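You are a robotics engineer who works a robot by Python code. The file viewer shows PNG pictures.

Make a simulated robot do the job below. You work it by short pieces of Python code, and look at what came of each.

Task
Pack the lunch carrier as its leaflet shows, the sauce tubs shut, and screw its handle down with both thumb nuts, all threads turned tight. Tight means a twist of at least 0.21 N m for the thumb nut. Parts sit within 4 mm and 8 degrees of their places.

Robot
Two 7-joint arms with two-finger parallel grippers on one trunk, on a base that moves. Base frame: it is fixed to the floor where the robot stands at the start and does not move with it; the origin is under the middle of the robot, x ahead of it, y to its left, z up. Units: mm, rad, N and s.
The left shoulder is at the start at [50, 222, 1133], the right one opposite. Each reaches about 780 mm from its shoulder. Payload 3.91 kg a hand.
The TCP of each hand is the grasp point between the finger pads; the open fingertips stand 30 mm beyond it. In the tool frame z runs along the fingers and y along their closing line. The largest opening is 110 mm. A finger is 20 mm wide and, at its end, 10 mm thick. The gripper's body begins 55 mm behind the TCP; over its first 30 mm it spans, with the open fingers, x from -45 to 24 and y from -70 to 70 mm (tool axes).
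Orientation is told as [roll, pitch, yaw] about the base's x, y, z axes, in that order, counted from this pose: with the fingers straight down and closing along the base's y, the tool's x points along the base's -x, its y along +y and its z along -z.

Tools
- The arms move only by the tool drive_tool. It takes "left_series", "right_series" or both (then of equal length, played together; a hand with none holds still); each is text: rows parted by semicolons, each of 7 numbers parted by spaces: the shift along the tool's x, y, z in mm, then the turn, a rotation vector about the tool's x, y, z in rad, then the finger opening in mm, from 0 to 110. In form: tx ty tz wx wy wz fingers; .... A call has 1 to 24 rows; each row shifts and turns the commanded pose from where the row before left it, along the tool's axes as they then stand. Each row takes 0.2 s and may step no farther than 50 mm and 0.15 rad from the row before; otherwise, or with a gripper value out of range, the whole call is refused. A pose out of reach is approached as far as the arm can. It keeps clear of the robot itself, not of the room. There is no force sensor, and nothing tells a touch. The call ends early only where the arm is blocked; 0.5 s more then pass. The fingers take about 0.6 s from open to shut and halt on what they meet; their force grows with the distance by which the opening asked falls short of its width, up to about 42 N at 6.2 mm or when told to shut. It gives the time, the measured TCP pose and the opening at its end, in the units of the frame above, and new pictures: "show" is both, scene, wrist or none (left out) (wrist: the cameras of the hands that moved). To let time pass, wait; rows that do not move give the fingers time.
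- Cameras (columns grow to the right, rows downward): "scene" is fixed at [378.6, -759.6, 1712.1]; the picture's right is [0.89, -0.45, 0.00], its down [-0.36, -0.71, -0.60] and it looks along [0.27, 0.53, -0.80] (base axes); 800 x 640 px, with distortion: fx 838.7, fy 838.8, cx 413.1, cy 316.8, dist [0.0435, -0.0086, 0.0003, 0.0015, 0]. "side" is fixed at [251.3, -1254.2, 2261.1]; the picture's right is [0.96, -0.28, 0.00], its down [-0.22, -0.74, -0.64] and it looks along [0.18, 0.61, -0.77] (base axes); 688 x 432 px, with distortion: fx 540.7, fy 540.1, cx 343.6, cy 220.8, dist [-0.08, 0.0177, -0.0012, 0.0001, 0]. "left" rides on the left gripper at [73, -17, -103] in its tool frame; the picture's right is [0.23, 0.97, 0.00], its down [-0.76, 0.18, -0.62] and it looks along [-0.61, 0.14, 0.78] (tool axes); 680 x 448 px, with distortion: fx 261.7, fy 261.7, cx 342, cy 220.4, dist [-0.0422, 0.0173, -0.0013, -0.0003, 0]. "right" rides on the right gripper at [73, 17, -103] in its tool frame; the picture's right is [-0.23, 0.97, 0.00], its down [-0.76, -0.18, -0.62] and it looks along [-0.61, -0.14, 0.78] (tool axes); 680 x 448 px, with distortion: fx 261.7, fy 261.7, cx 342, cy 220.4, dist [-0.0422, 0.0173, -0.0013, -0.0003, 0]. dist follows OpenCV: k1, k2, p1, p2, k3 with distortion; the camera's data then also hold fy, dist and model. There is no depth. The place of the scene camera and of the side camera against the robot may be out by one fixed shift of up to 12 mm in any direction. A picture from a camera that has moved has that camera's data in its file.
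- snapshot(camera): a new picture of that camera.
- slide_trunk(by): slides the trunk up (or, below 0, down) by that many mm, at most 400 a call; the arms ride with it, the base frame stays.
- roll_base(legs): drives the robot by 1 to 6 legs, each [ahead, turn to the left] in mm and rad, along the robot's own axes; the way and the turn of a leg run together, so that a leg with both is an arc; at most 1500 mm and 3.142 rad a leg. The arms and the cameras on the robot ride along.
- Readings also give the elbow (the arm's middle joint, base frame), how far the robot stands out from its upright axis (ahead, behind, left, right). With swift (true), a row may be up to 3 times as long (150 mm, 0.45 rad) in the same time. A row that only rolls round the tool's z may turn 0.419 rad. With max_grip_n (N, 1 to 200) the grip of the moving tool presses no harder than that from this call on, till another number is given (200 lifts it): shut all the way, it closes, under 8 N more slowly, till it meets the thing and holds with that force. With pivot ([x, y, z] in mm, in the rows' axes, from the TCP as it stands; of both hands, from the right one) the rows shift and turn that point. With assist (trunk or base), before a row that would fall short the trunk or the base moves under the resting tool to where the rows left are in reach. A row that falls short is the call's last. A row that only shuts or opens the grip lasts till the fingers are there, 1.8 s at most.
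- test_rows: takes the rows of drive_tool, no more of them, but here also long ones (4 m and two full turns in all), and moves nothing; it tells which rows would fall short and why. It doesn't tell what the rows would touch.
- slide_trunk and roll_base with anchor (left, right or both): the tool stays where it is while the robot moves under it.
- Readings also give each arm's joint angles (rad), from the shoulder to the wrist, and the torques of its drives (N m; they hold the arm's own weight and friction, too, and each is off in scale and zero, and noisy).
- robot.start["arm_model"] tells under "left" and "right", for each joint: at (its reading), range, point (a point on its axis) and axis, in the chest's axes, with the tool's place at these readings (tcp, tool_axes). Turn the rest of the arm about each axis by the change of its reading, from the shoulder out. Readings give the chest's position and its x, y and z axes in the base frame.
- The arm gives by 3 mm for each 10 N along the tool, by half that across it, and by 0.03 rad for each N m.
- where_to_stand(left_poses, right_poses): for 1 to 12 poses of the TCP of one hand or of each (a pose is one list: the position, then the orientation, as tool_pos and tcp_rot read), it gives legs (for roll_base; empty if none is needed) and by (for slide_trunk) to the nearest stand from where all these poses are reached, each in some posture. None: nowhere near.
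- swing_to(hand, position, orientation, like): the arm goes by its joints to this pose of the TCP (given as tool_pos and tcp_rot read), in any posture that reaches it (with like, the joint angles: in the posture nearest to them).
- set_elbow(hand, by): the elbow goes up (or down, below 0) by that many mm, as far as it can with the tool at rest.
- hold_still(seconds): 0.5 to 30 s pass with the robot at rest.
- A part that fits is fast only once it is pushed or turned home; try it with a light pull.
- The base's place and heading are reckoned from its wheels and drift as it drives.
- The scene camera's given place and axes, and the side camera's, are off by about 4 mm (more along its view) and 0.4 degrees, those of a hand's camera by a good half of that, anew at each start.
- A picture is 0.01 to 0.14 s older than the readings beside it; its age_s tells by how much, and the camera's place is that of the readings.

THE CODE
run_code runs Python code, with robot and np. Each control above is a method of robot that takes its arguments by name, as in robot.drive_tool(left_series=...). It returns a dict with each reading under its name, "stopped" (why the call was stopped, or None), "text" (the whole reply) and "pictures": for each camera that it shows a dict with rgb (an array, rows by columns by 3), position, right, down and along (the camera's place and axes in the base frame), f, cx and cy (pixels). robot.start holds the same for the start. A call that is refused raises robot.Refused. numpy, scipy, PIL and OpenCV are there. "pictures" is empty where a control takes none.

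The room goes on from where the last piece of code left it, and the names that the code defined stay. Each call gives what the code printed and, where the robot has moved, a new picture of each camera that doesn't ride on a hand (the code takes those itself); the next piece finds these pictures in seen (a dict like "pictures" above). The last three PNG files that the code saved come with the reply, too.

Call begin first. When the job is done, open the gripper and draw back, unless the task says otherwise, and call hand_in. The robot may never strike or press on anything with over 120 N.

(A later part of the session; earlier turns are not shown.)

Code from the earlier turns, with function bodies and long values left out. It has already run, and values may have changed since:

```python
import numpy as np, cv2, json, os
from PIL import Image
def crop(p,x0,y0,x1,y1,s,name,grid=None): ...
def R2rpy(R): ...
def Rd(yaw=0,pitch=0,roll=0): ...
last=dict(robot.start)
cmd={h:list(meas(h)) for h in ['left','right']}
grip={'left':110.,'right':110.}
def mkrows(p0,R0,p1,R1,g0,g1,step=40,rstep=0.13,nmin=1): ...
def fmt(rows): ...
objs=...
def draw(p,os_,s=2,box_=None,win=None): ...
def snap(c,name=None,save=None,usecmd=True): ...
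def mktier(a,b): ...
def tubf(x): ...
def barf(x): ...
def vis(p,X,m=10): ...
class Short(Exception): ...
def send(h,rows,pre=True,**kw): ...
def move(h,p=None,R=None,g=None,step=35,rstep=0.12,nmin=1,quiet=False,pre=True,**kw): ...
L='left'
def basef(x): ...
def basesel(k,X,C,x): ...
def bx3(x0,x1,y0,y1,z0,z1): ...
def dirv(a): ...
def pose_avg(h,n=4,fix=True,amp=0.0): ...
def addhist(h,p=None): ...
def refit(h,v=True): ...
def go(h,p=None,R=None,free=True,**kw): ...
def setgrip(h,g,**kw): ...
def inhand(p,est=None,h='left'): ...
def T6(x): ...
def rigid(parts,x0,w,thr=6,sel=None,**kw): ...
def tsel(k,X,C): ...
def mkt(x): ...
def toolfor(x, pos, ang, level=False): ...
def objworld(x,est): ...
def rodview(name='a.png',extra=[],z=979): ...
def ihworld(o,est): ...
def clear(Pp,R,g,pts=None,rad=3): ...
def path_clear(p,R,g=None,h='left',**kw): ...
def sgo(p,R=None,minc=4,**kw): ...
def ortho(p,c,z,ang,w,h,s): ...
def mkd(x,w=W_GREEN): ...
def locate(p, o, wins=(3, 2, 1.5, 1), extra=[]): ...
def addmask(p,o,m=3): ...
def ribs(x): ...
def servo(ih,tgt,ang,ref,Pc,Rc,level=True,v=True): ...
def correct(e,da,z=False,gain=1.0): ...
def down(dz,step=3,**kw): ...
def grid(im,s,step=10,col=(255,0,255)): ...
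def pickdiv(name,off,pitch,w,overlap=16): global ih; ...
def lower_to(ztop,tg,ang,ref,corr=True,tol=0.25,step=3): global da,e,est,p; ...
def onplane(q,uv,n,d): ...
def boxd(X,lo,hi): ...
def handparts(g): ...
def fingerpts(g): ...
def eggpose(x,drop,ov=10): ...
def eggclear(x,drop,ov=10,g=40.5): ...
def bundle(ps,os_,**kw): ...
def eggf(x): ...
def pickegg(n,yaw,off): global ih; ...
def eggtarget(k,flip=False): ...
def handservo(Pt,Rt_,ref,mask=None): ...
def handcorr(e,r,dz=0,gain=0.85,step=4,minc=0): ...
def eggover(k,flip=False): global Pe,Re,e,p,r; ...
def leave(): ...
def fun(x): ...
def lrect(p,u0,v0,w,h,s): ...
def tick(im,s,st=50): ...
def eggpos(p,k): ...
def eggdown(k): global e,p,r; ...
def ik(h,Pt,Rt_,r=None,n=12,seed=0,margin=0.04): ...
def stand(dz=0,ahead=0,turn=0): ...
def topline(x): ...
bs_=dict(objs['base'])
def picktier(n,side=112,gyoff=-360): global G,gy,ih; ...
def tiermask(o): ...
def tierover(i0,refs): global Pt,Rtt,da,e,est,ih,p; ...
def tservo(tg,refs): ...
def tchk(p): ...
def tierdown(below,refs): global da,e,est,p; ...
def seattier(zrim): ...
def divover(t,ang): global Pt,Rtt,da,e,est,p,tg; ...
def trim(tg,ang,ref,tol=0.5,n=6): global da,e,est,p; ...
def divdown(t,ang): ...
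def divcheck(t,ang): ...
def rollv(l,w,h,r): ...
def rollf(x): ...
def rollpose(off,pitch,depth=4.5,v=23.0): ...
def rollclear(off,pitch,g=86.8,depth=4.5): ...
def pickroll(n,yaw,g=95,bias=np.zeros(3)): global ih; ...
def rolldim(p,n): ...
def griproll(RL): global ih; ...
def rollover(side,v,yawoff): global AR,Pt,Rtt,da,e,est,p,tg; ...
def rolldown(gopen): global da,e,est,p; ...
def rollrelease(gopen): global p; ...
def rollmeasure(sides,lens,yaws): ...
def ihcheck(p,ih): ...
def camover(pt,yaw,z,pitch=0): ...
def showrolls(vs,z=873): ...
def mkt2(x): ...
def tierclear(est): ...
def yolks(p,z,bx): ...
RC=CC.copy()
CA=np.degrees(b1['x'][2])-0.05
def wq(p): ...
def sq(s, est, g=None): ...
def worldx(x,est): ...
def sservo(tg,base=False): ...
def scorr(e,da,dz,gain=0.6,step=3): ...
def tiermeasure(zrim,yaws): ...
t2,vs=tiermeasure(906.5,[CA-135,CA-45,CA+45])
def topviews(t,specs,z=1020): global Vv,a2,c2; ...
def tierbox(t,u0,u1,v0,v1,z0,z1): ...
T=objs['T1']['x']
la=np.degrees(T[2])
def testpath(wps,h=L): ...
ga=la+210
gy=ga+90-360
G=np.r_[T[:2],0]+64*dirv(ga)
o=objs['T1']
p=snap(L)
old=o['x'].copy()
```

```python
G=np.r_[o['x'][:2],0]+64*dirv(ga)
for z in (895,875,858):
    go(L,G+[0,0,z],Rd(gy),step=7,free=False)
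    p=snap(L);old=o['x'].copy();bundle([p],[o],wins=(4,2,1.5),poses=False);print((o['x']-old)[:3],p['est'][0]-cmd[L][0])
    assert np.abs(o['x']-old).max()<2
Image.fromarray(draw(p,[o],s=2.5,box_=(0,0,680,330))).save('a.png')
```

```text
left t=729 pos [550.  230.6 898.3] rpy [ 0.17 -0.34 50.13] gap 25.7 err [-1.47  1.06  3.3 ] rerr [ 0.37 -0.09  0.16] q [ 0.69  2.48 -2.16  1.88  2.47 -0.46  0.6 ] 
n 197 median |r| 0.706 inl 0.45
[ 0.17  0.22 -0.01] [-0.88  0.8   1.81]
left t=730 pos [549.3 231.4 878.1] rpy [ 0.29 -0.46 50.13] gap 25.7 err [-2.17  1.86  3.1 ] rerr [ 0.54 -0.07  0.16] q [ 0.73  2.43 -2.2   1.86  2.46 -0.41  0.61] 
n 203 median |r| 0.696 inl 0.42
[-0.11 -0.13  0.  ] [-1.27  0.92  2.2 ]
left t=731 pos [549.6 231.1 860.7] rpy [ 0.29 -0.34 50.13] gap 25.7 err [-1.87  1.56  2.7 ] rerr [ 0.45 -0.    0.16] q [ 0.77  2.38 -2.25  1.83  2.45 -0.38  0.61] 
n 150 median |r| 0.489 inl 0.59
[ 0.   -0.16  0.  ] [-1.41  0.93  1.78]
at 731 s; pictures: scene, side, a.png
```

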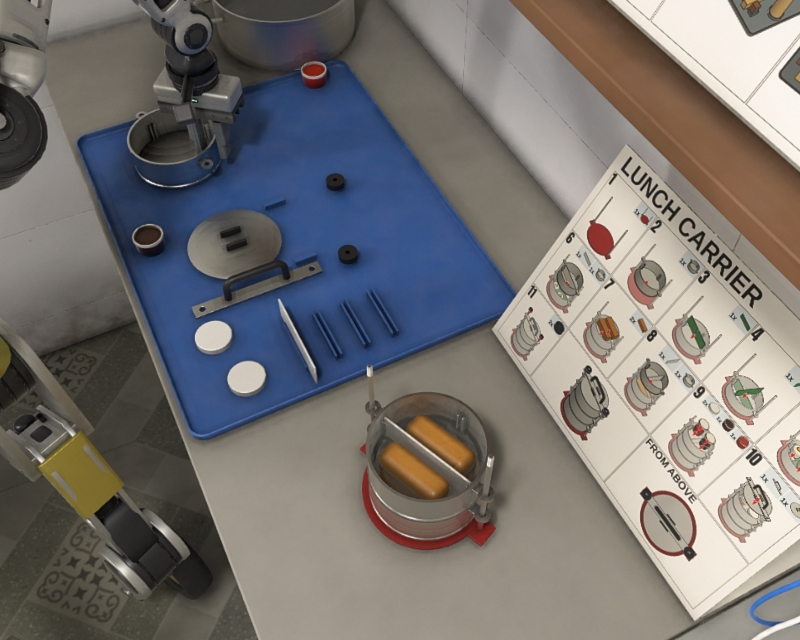

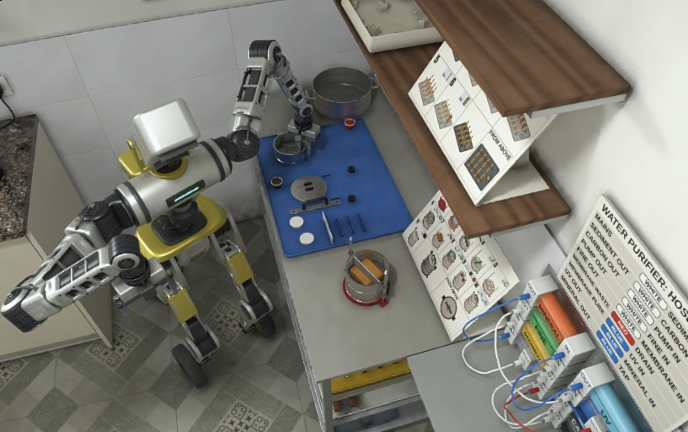

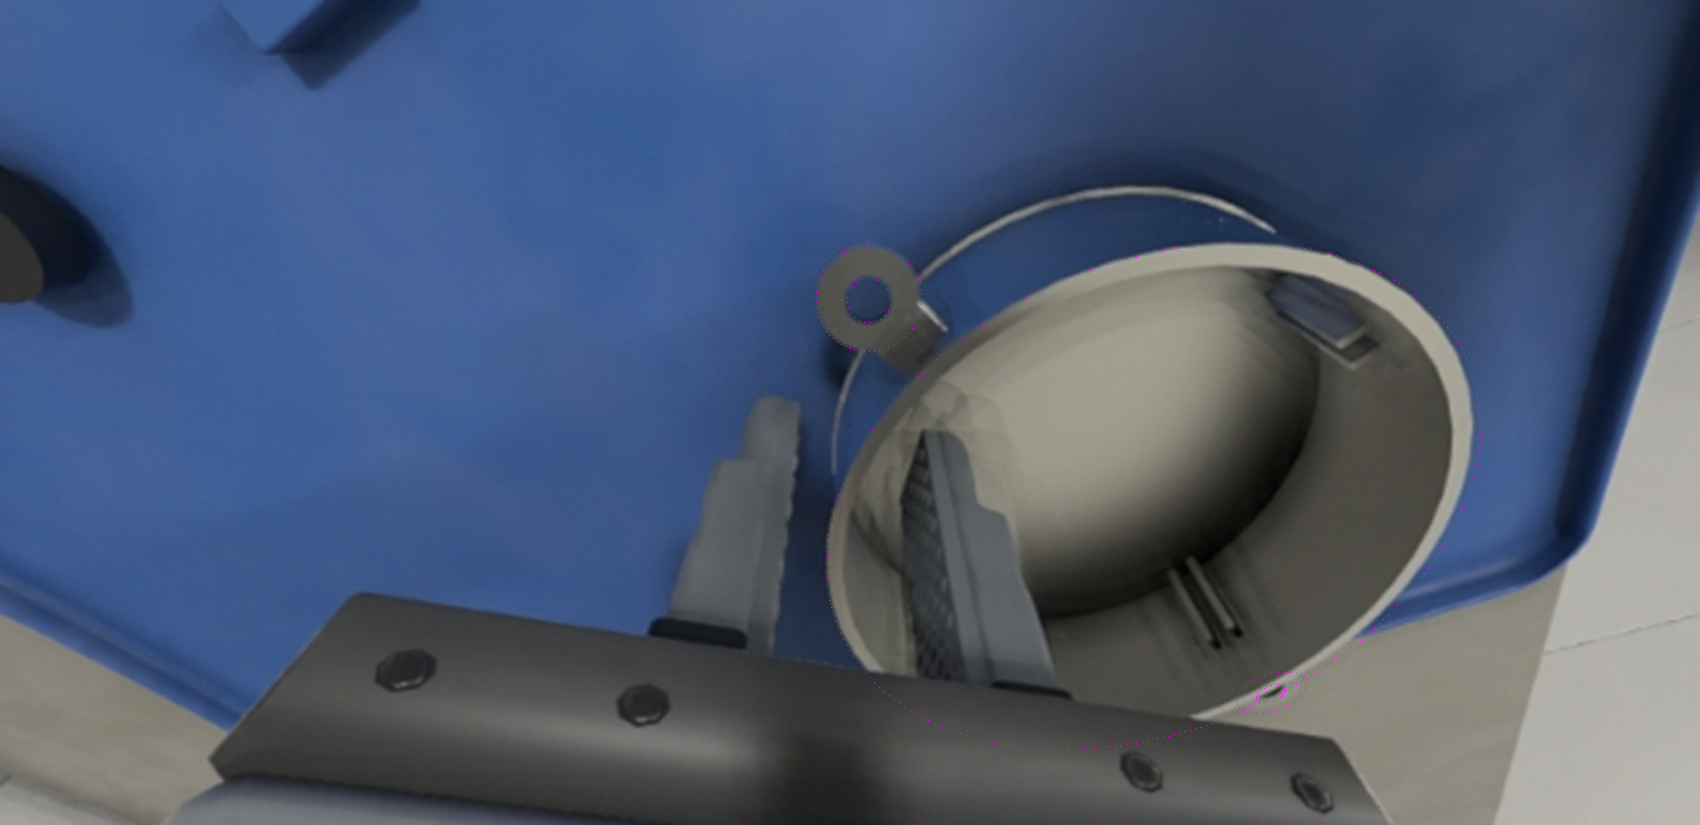

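```python
go(L,cmd[L][0]+[1.2,-0.8,-0.5],free=False,quiet=True)
setgrip(L,0,max_grip_n=200)
go(L,cmd[L][0]+[0,0,42],free=False,step=10)
i0=snap(L)
go(L,[640,100,985],Rd(20),free=False,step=25);i1=snap(L)
go(L,[620,-150,1070],Rd(-70),free=False,step=30);i2=snap(L)
ih=mkt([0.3,63.8,-2.4,0,0,np.radians(la-gy)])
bundle([inhand(q) for q in (i0,i1,i2)],[ih],wins=(5,3,2,1.5,1),poses=False);print(ih['x'][:3],np.degrees(ih['x'][3:]),last['left_finger_gap'])
Image.fromarray(draw(inhand(i2),[ih],s=4,box_=(280,60,640,330))).save('a.png')
```

```text
gap 3.4 
left t=734 pos [550.6 230.  903.3] rpy [ 0.17 -0.34 50.13] gap 3.5 err [-2.07  1.26  3.8 ] rerr [ 0.37 -0.09  0.16] q [ 0.68  2.49 -2.14  1.88  2.48 -0.47  0.58] 
left t=736 pos [637.6 101.6 986.4] rpy [ 0.4  -0.52 20.05] gap 3.5 err [-2.4  1.6  1.4] rerr [ 0.55 -0.35  0.06] q [ 0.44  2.52 -1.54  1.94  2.4  -0.73  0.55] 
left t=739 pos [ 619.5 -151.3 1069.2] rpy [  0.23   0.4  -69.84] gap 3.5 err [-0.5 -1.3 -0.8] rerr [ 0.46 -0.08  0.16] q [ 0.47  2.14 -0.56  2.02  2.02 -1.36  0.04] 
n 890 median |r| 0.199 inl 0.92
[-0.38 63.6  -3.41] [-0.3   0.58 59.88] 3.5
at 739 s; pictures: scene, side, a.png
```

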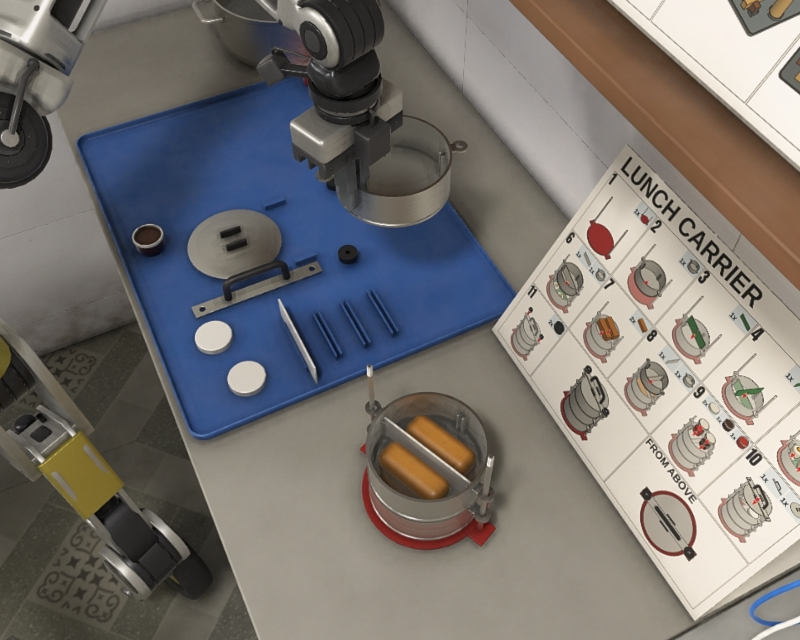

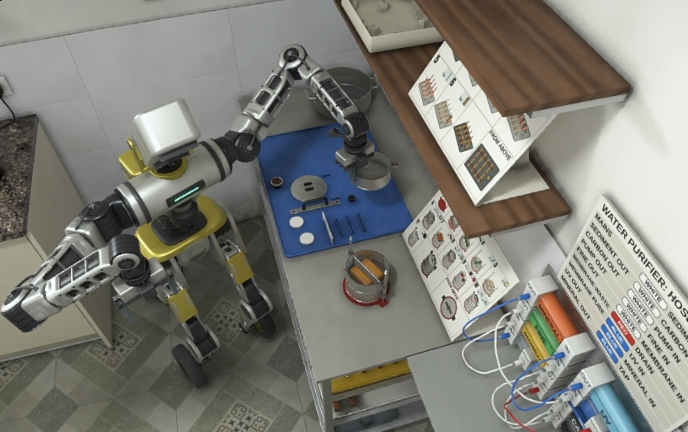

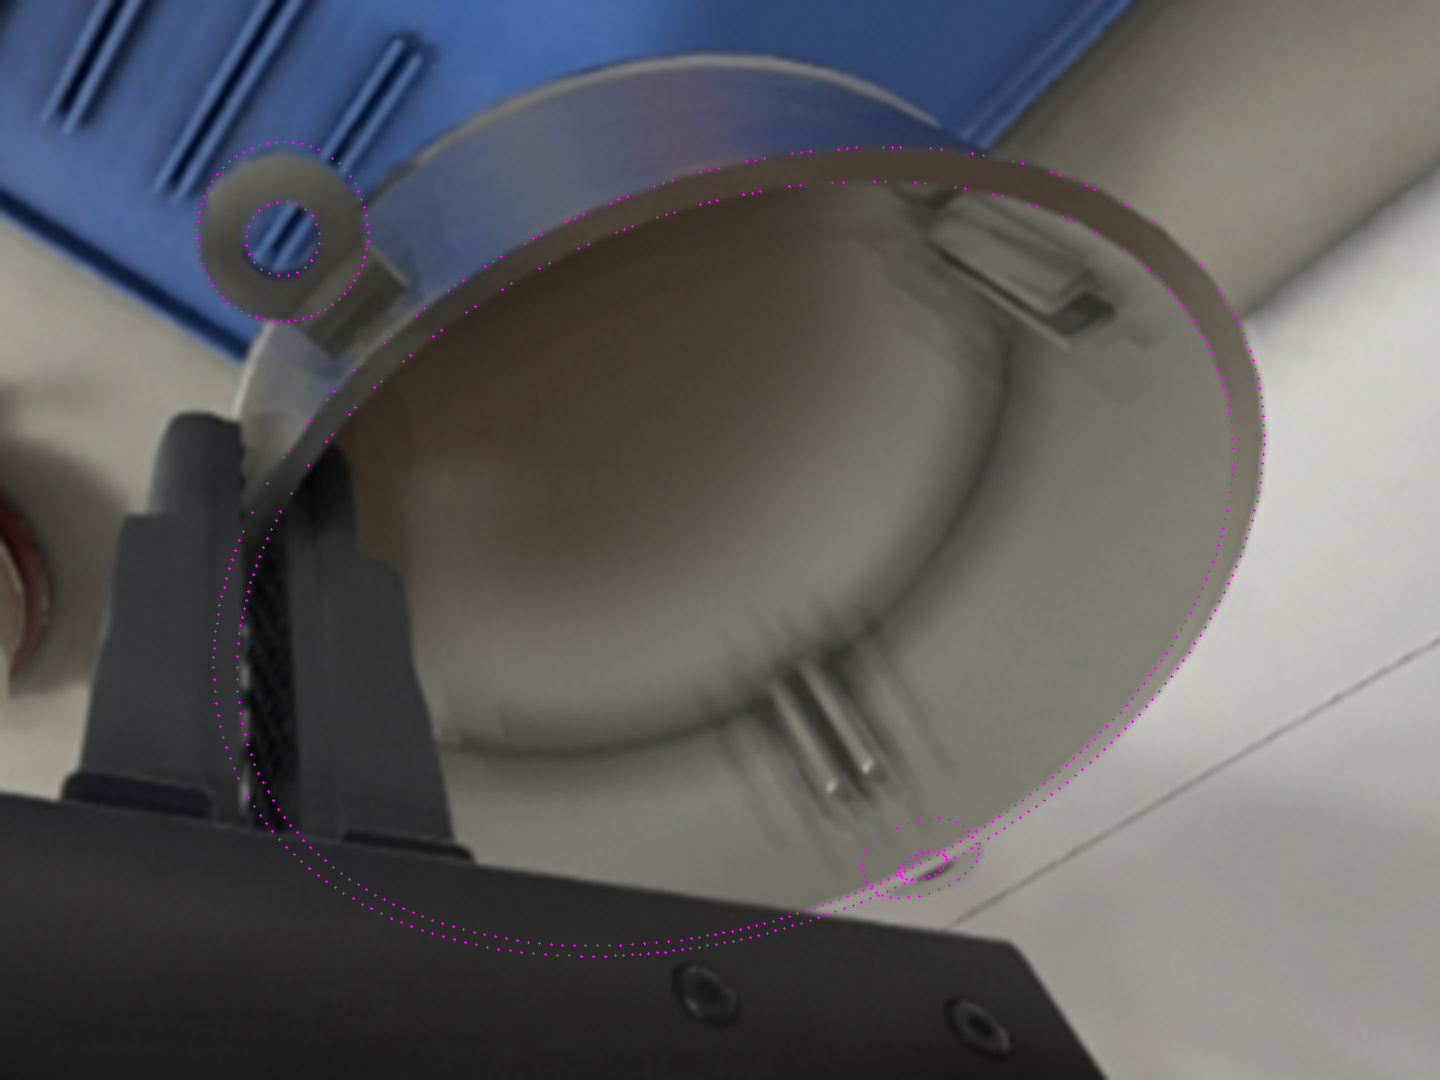

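```python
tg=RC+[0.3,0,982+12.2]
Pt,Rtt=toolfor(ih['x'],tg,CA,True);print(Pt,np.degrees(R2rpy(Rtt)))
go(L,[Pt[0],Pt[1],1060],Rtt,free=False);print(last['left_elbow'])
go(L,Pt+[0,0,12],Rtt,free=False,quiet=True,step=12)
refs=[bs_,t2]
p,est,e,da=tservo(tg,refs);e2,da2=sservo(tg,True)
Image.fromarray(draw(p,[bs_,t2,ihworld(ih,est)],s=4,box_=(280,0,640,330))).save('b.png')
```

```text
[ 534.92 -351.98  997.28] [   0.3    -0.58 -127.89]
left t=741 pos [ 534.4 -352.1 1057.2] rpy [   0.23    0.   -127.83] gap 3.5 err [-0.52 -0.12 -2.8 ] rerr [ 0.5  -0.3   0.07] q [-0.62  2.3   0.52  1.81  2.1  -1.24 -0.53] 
[549.0, -77.4, 1335.9]
err [-2.22  0.76 10.44] dang 0.15 tilt [-0.34 -0.55] hand-cmd [-2.34  0.6  -1.49] d [-0.97  0.17 -0.3 ]
  base moved [0.18 0.04] -0.1591579666989758
scene err [-1.99  0.9  10.73] 0.35 | by hand [-1.26  0.58 10.73] 0.13 tilt [ 0.57 -0.35] hand-cmd [-1.36  0.43 -1.19] 3.5
at 743 s; pictures: scene, side, a.png, b.png
```

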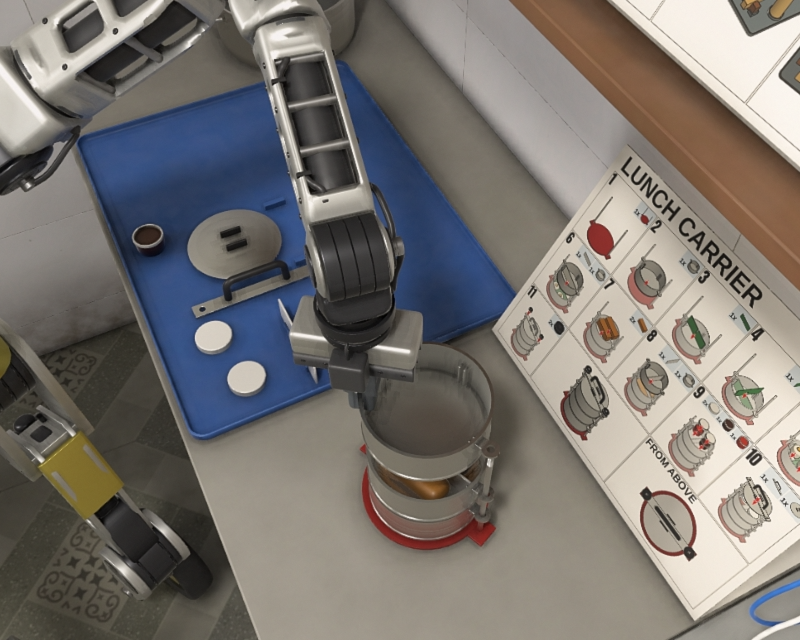

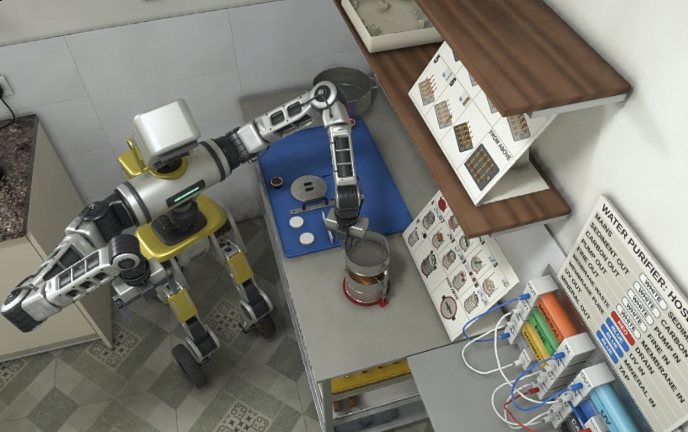

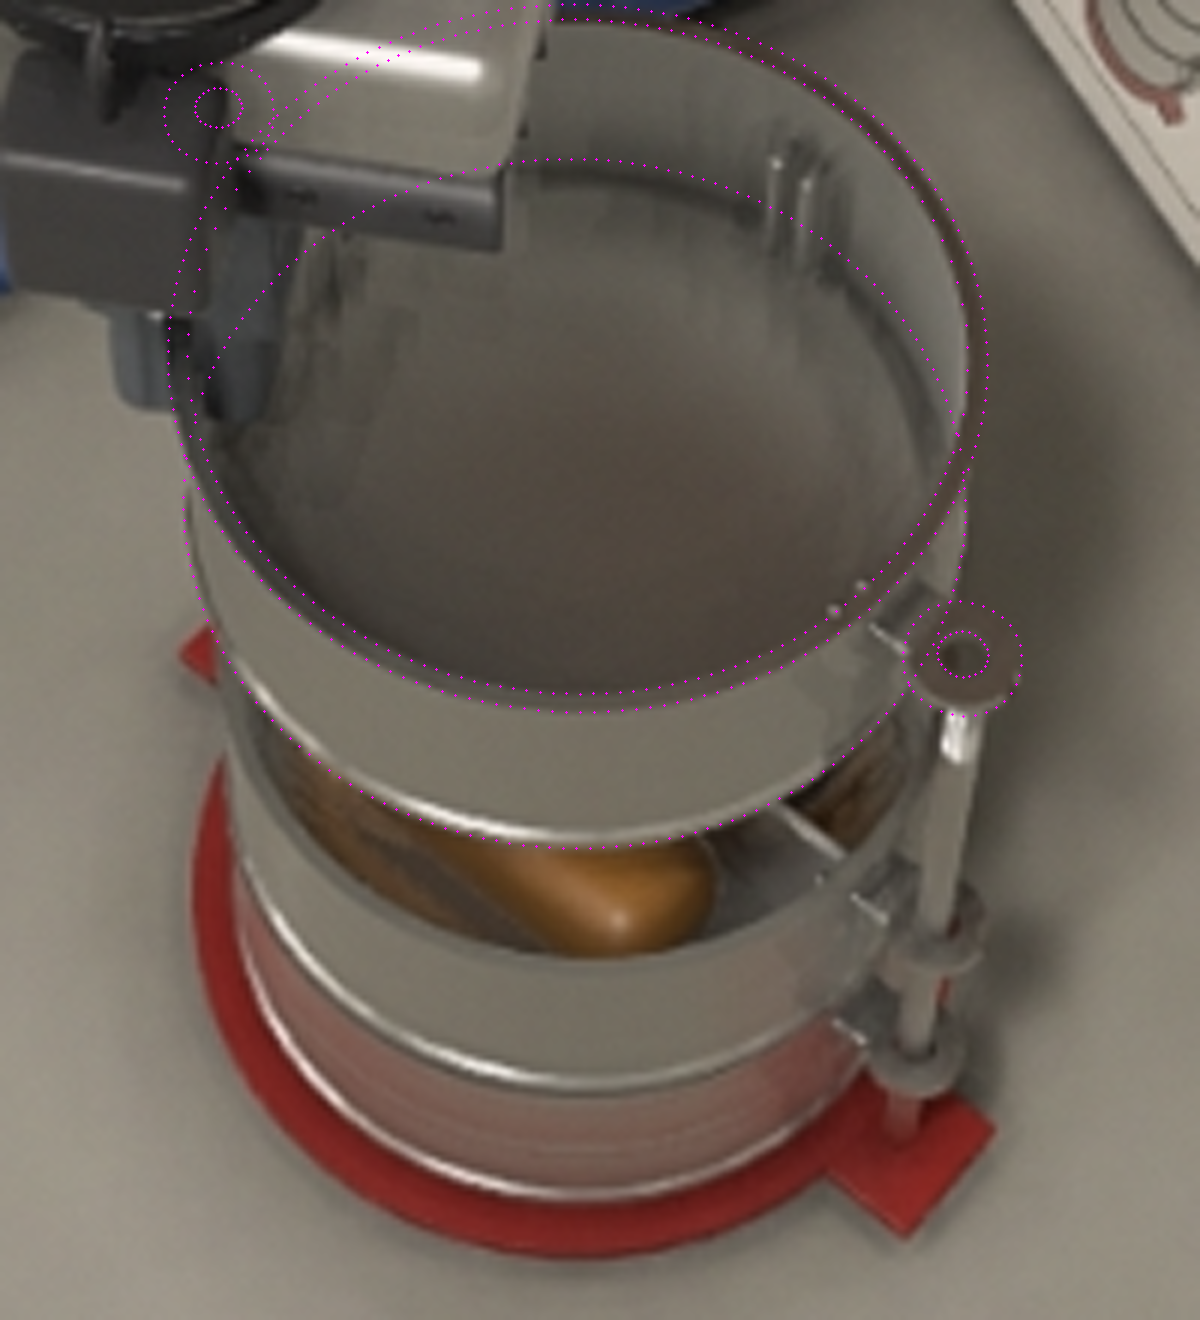

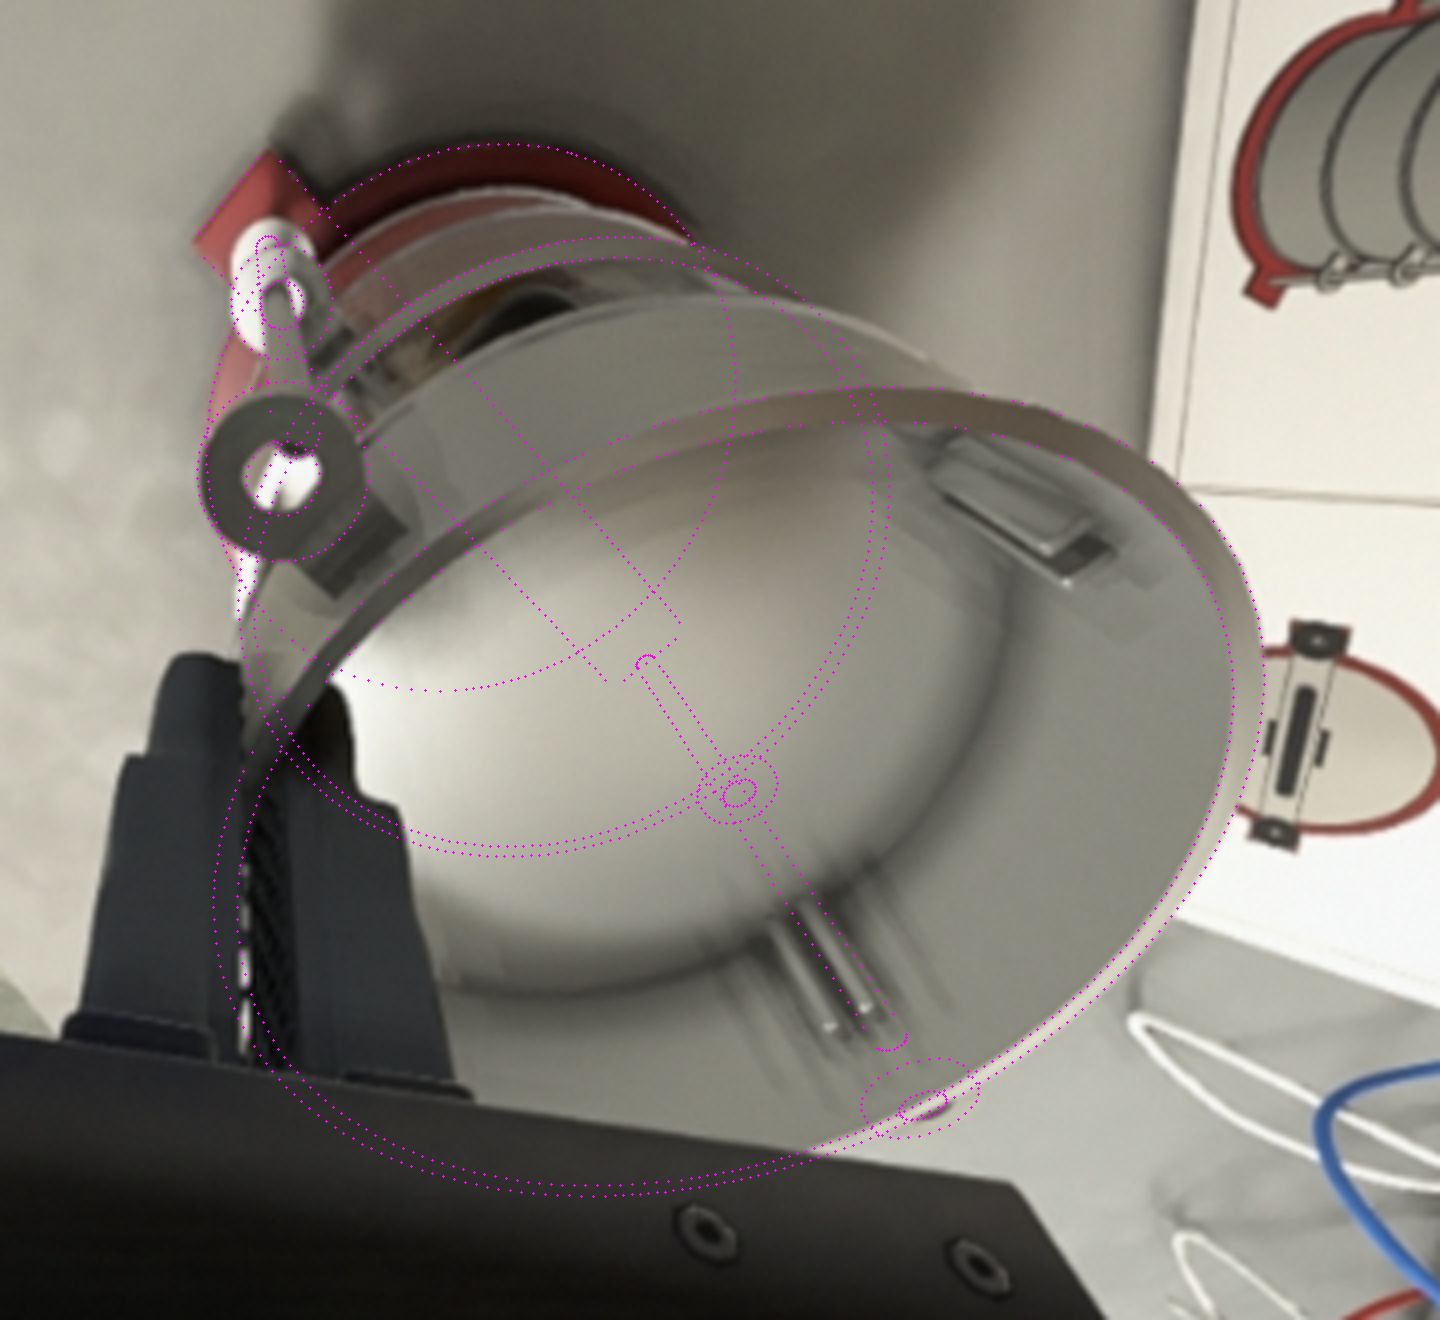

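```python
def both(tg):
    global p,est
    p,est,e1,d1=tservo(tg,refs);e2,d2=sservo(tg)
    return np.r_[(e1[:2]+e2[:2])/2,e1[2]],(d1+d2)/2
e=(e+e2)/2;da=(da+da2)/2
scorr(e,da,4-e[2],gain=0.8);e,da=both(tg)
scorr(e,da,0-e[2],gain=0.5);e,da=both(tg)
rodview('b.png',[ihworld(ih,est)]);
```

```text
err [0.36 0.23 4.24] dang 0.23 tilt [-0.36 -0.54] hand-cmd [-1.63  0.49 -1.12] d [-1.48  0.16 -0.47]
scene err [0.5  0.08 4.7 ] -0.03 | by hand [1.83 0.07 4.7 ] 0.21 tilt [ 0.56 -0.36] hand-cmd [-0.15  0.34 -0.65] 3.5
err [-0.4  -0.06 -0.29] dang -0.23 tilt [-0.24 -0.63] hand-cmd [-1.86  0.67 -1.24] d [-1.51  0.24  0.03]
scene err [ 0.05  0.68 -0.35] 0.23 | by hand [ 1.09 -0.33 -0.35] -0.26 tilt [ 0.65 -0.22] hand-cmd [-0.35  0.43 -1.27] 3.5
at 744 s; pictures: scene, side, a.png
```

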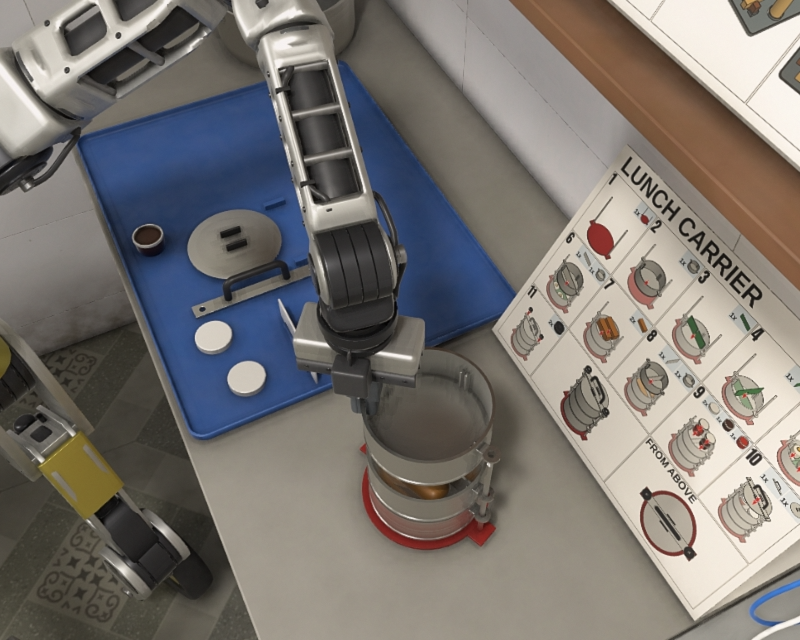

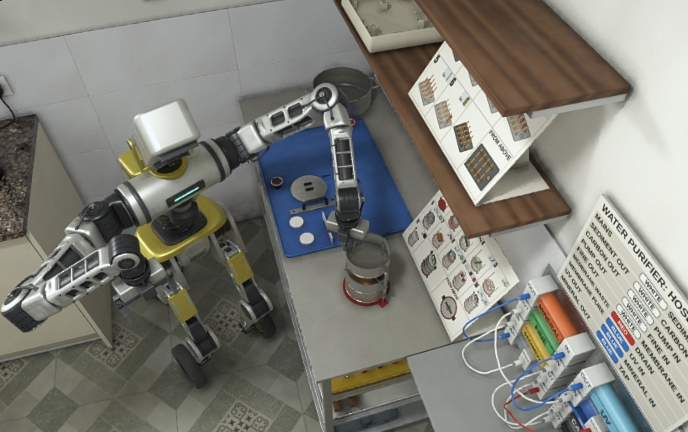

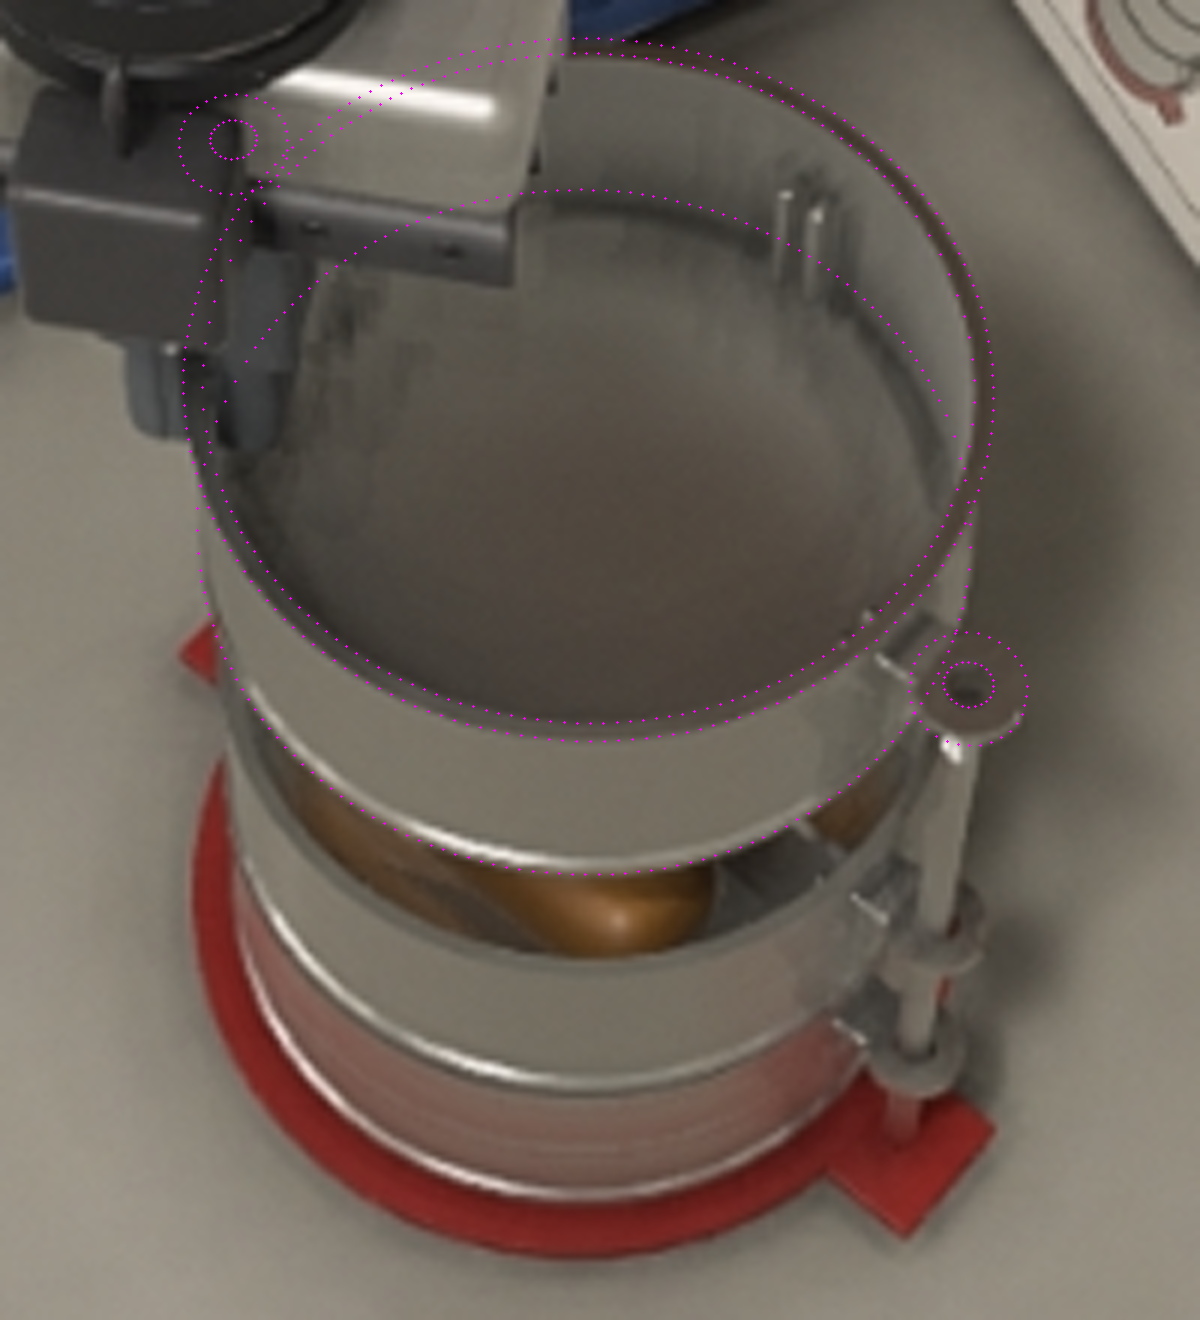

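```python
for i in range(2):
    scorr(e*0,0,-5,step=1.5);e,da=both(tg);assert tchk(p)<1.2
crop(p,280,40,640,330,4,'b.png')
```

```text
err [-0.47 -0.23 -4.96] dang -0.22 tilt [-0.27 -0.61] hand-cmd [-1.94  0.49 -0.96] d [-1.4  -0.09 -0.65]
scene err [-0.1   0.12 -4.33] -0.18 | by hand [ 0.93 -0.15 -4.33] -0.22 tilt [ 0.64 -0.28] hand-cmd [-0.54  0.57 -0.31] 3.5
  in-hand [ 0.01 -0.11  0.13] [-0.06  0.06 -0.23]
err [ -0.11  -0.62 -10.13] dang -0.23 tilt [-0.24 -0.57] hand-cmd [-1.57  0.11 -1.12] d [-0.22 -0.01 -0.34]
scene err [ 0.26 -0.25 -9.81] 0.38 | by hand [ 0.09 -0.62 -9.81] -0.24 tilt [ 0.57 -0.22] hand-cmd [-1.36  0.12 -0.78] 3.5
  in-hand [ 0.04  0.2  -0.26] [0.08 0.02 0.03]
at 747 s; pictures: scene, side, a.png, b.png
```

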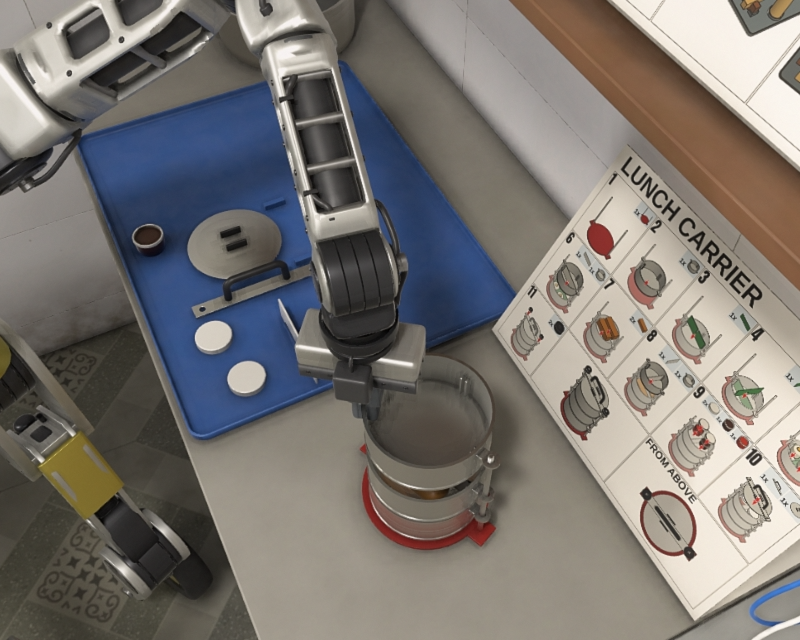

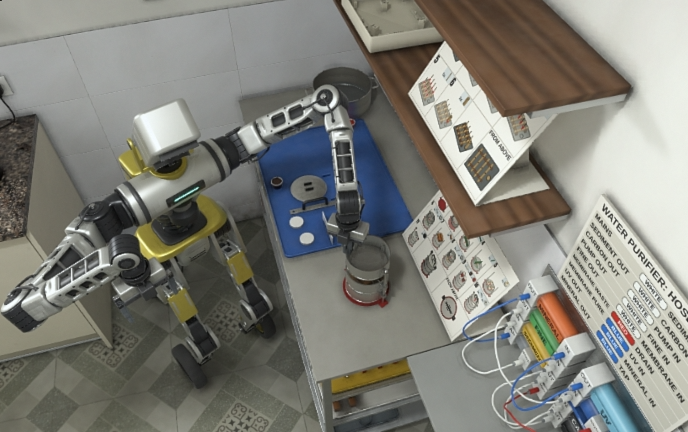

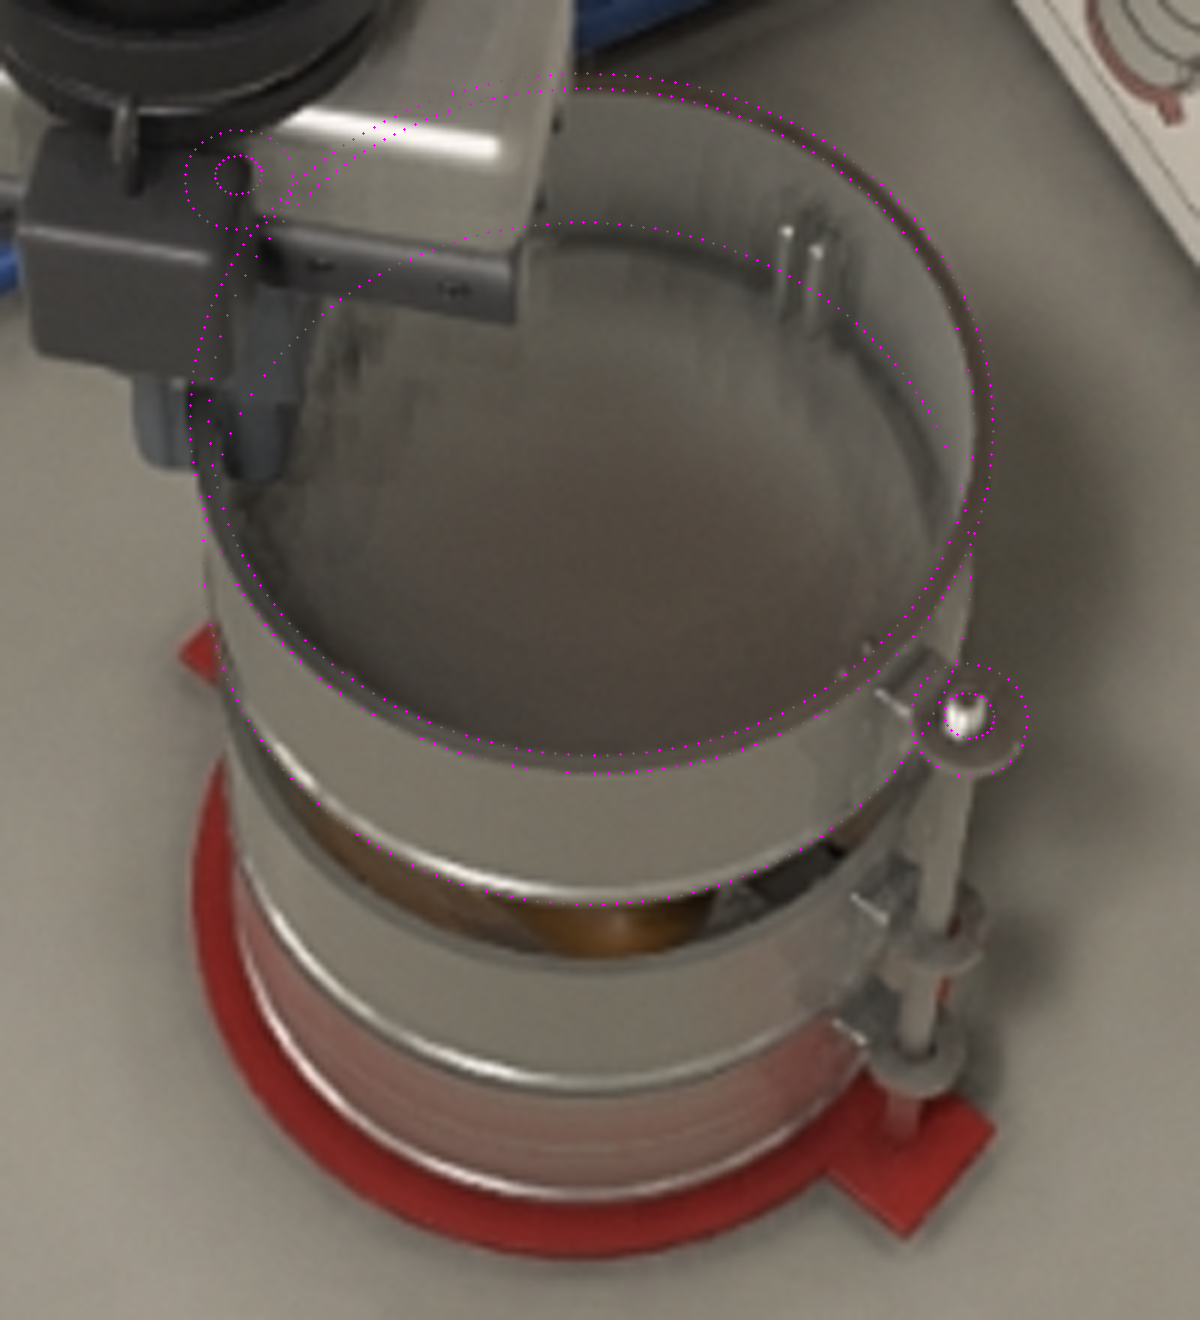

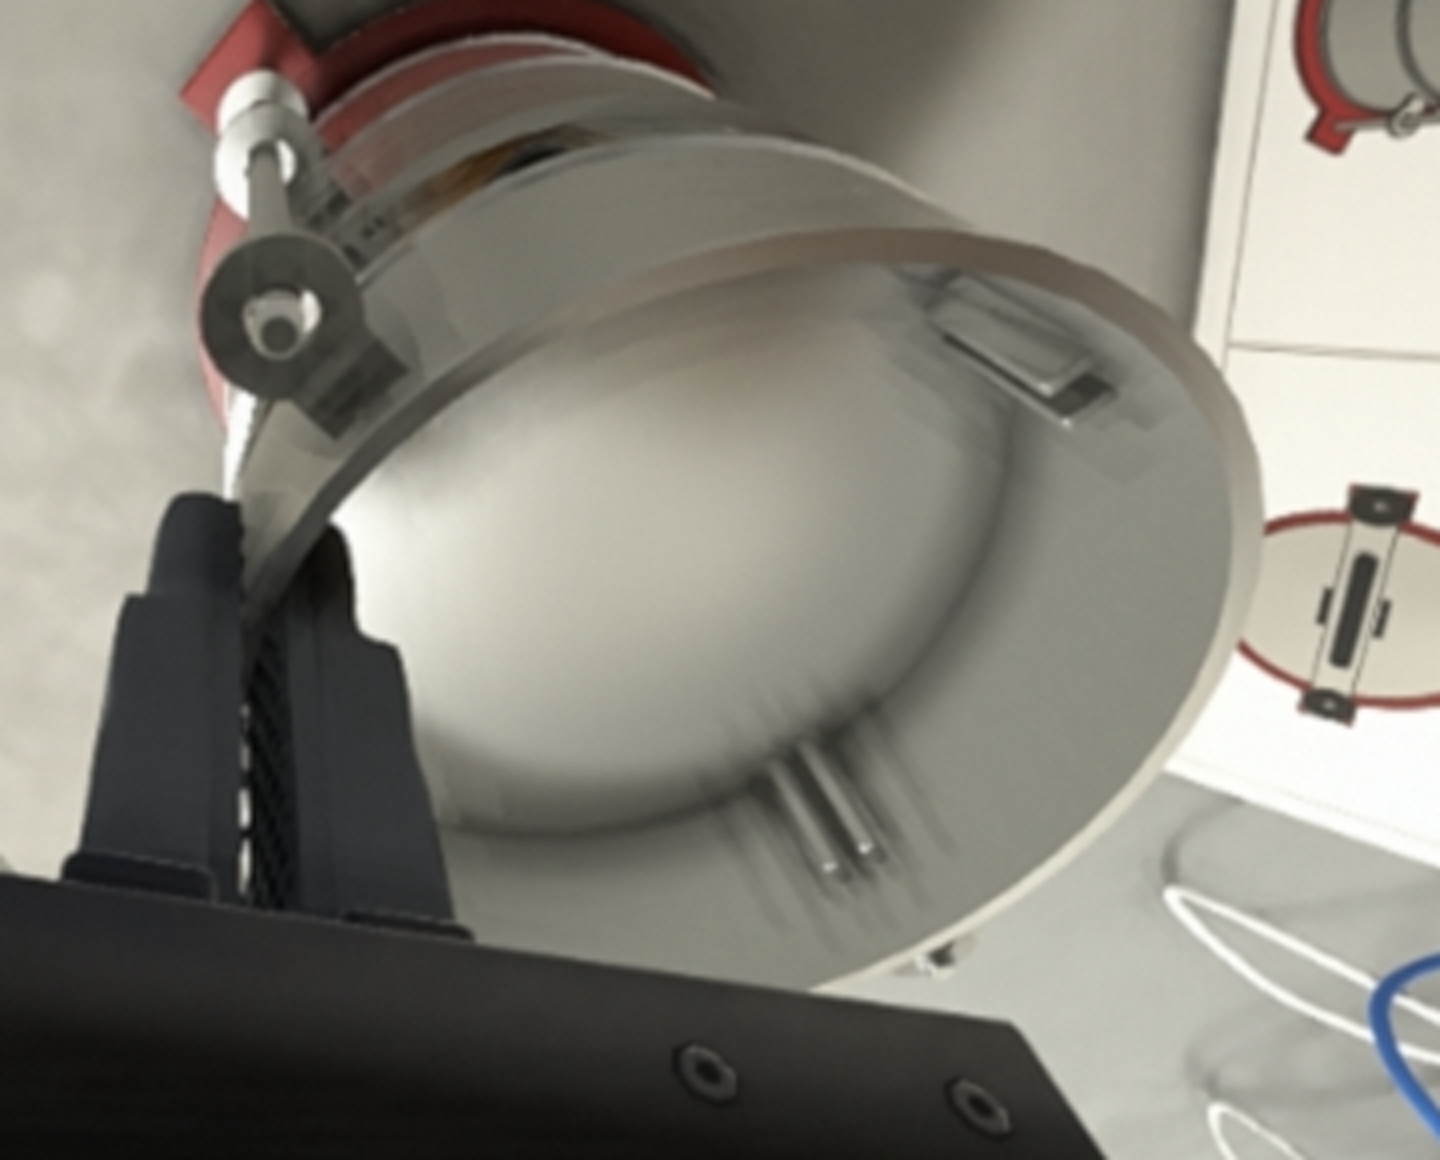

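```python
tg=np.r_[t2['x'][:2]*0.5+RC[:2]*0.5,t2['x'][2]+48];e,da=both(tg)
print(clear(cmd[L][0]-[0,0,e[2]],cmd[L][1],20))
for z in (10,4.5,1.5,-0.5,-2):
    scorr(e,da,z-e[2],gain=0.45*(z>3),step=5 if z==10 else 1.5);e,da=both(tg);tchk(p)
    if e[2]>z+1.2 and z<4: break
```

```text
err [-0.46 -0.58 29.74] dang -0.23 tilt [-0.24 -0.57] hand-cmd [-1.59  0.11 -1.04] d [-0.23 -0.02 -0.26]
scene err [-0.07 -0.2  29.98] 0.37 | by hand [-0.24 -0.56 29.98] -0.24 tilt [ 0.57 -0.22] hand-cmd [-1.36  0.12 -0.78] 3.5
('s1', np.float64(22.3))
err [-0.39 -0.36 10.69] dang -0.31 tilt [-0.25 -0.57] hand-cmd [-1.59  0.21 -0.36] d [-1.39 -0.41 -0.2 ]
scene err [-0.1   0.   10.89] -0.65 | by hand [ 0.99  0.04 10.89] -0.32 tilt [ 0.57 -0.26] hand-cmd [-0.2   0.62 -0.16] 3.5
  in-hand [ 0.04  0.24 -0.3 ] [ 0.1  -0.01  0.04]
err [-0.34 -0.02  4.7 ] dang -0.29 tilt [-0.18 -0.66] hand-cmd [-1.5   0.64 -0.04] d [-0.92 -0.29 -0.3 ]
scene err [-0.28  0.55  4.98] 0.09 | by hand [0.58 0.27 4.98] -0.29 tilt [ 0.68 -0.18] hand-cmd [-0.58  0.93  0.26] 3.5
  in-hand [ 0.05  0.34 -0.39] [ 0.11 -0.06  0.16]
err [-0.36 -0.14  1.33] dang 0.20 tilt [-0.1  -0.64] hand-cmd [-1.86  0.08 -0.15] d [-0.87 -0.38 -0.17]
scene err [-0.21  0.52  1.51] 0.61 | by hand [0.51 0.24 1.51] 0.20 tilt [ 0.65 -0.11] hand-cmd [-0.98  0.47  0.02] 3.5
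  in-hand [ 0.01  0.1  -0.06] [-0.03 -0.02 -0.07]
err [-0.25 -0.34  0.34] dang 0.15 tilt [-0.17 -0.38] hand-cmd [-1.72 -0.05  0.45] d [-0.75  0.05  0.33]
scene err [0.13 0.62 0.02] 1.19 | by hand [ 0.49 -0.4   0.02] 0.14 tilt [ 0.37 -0.18] hand-cmd [-0.97 -0.1   0.12] 3.5
  in-hand [ 0.02  0.14 -0.13] [ 0.03 -0.01 -0.02]
err [-0.02 -0.24 -0.42] dang 0.21 tilt [-0.01 -0.23] hand-cmd [-1.52  0.    2.06] d [-0.71 -0.33  0.43]
scene err [ 0.29  1.07 -0.84] 0.51 | by hand [ 0.69  0.09 -0.84] 0.21 tilt [ 0.23 -0.03] hand-cmd [-0.81  0.34  1.63] 3.5
  in-hand [ 0.02  0.16 -0.13] [ 0.06 -0.02 -0.  ]
at 751 s; pictures: scene, side, a.png
```

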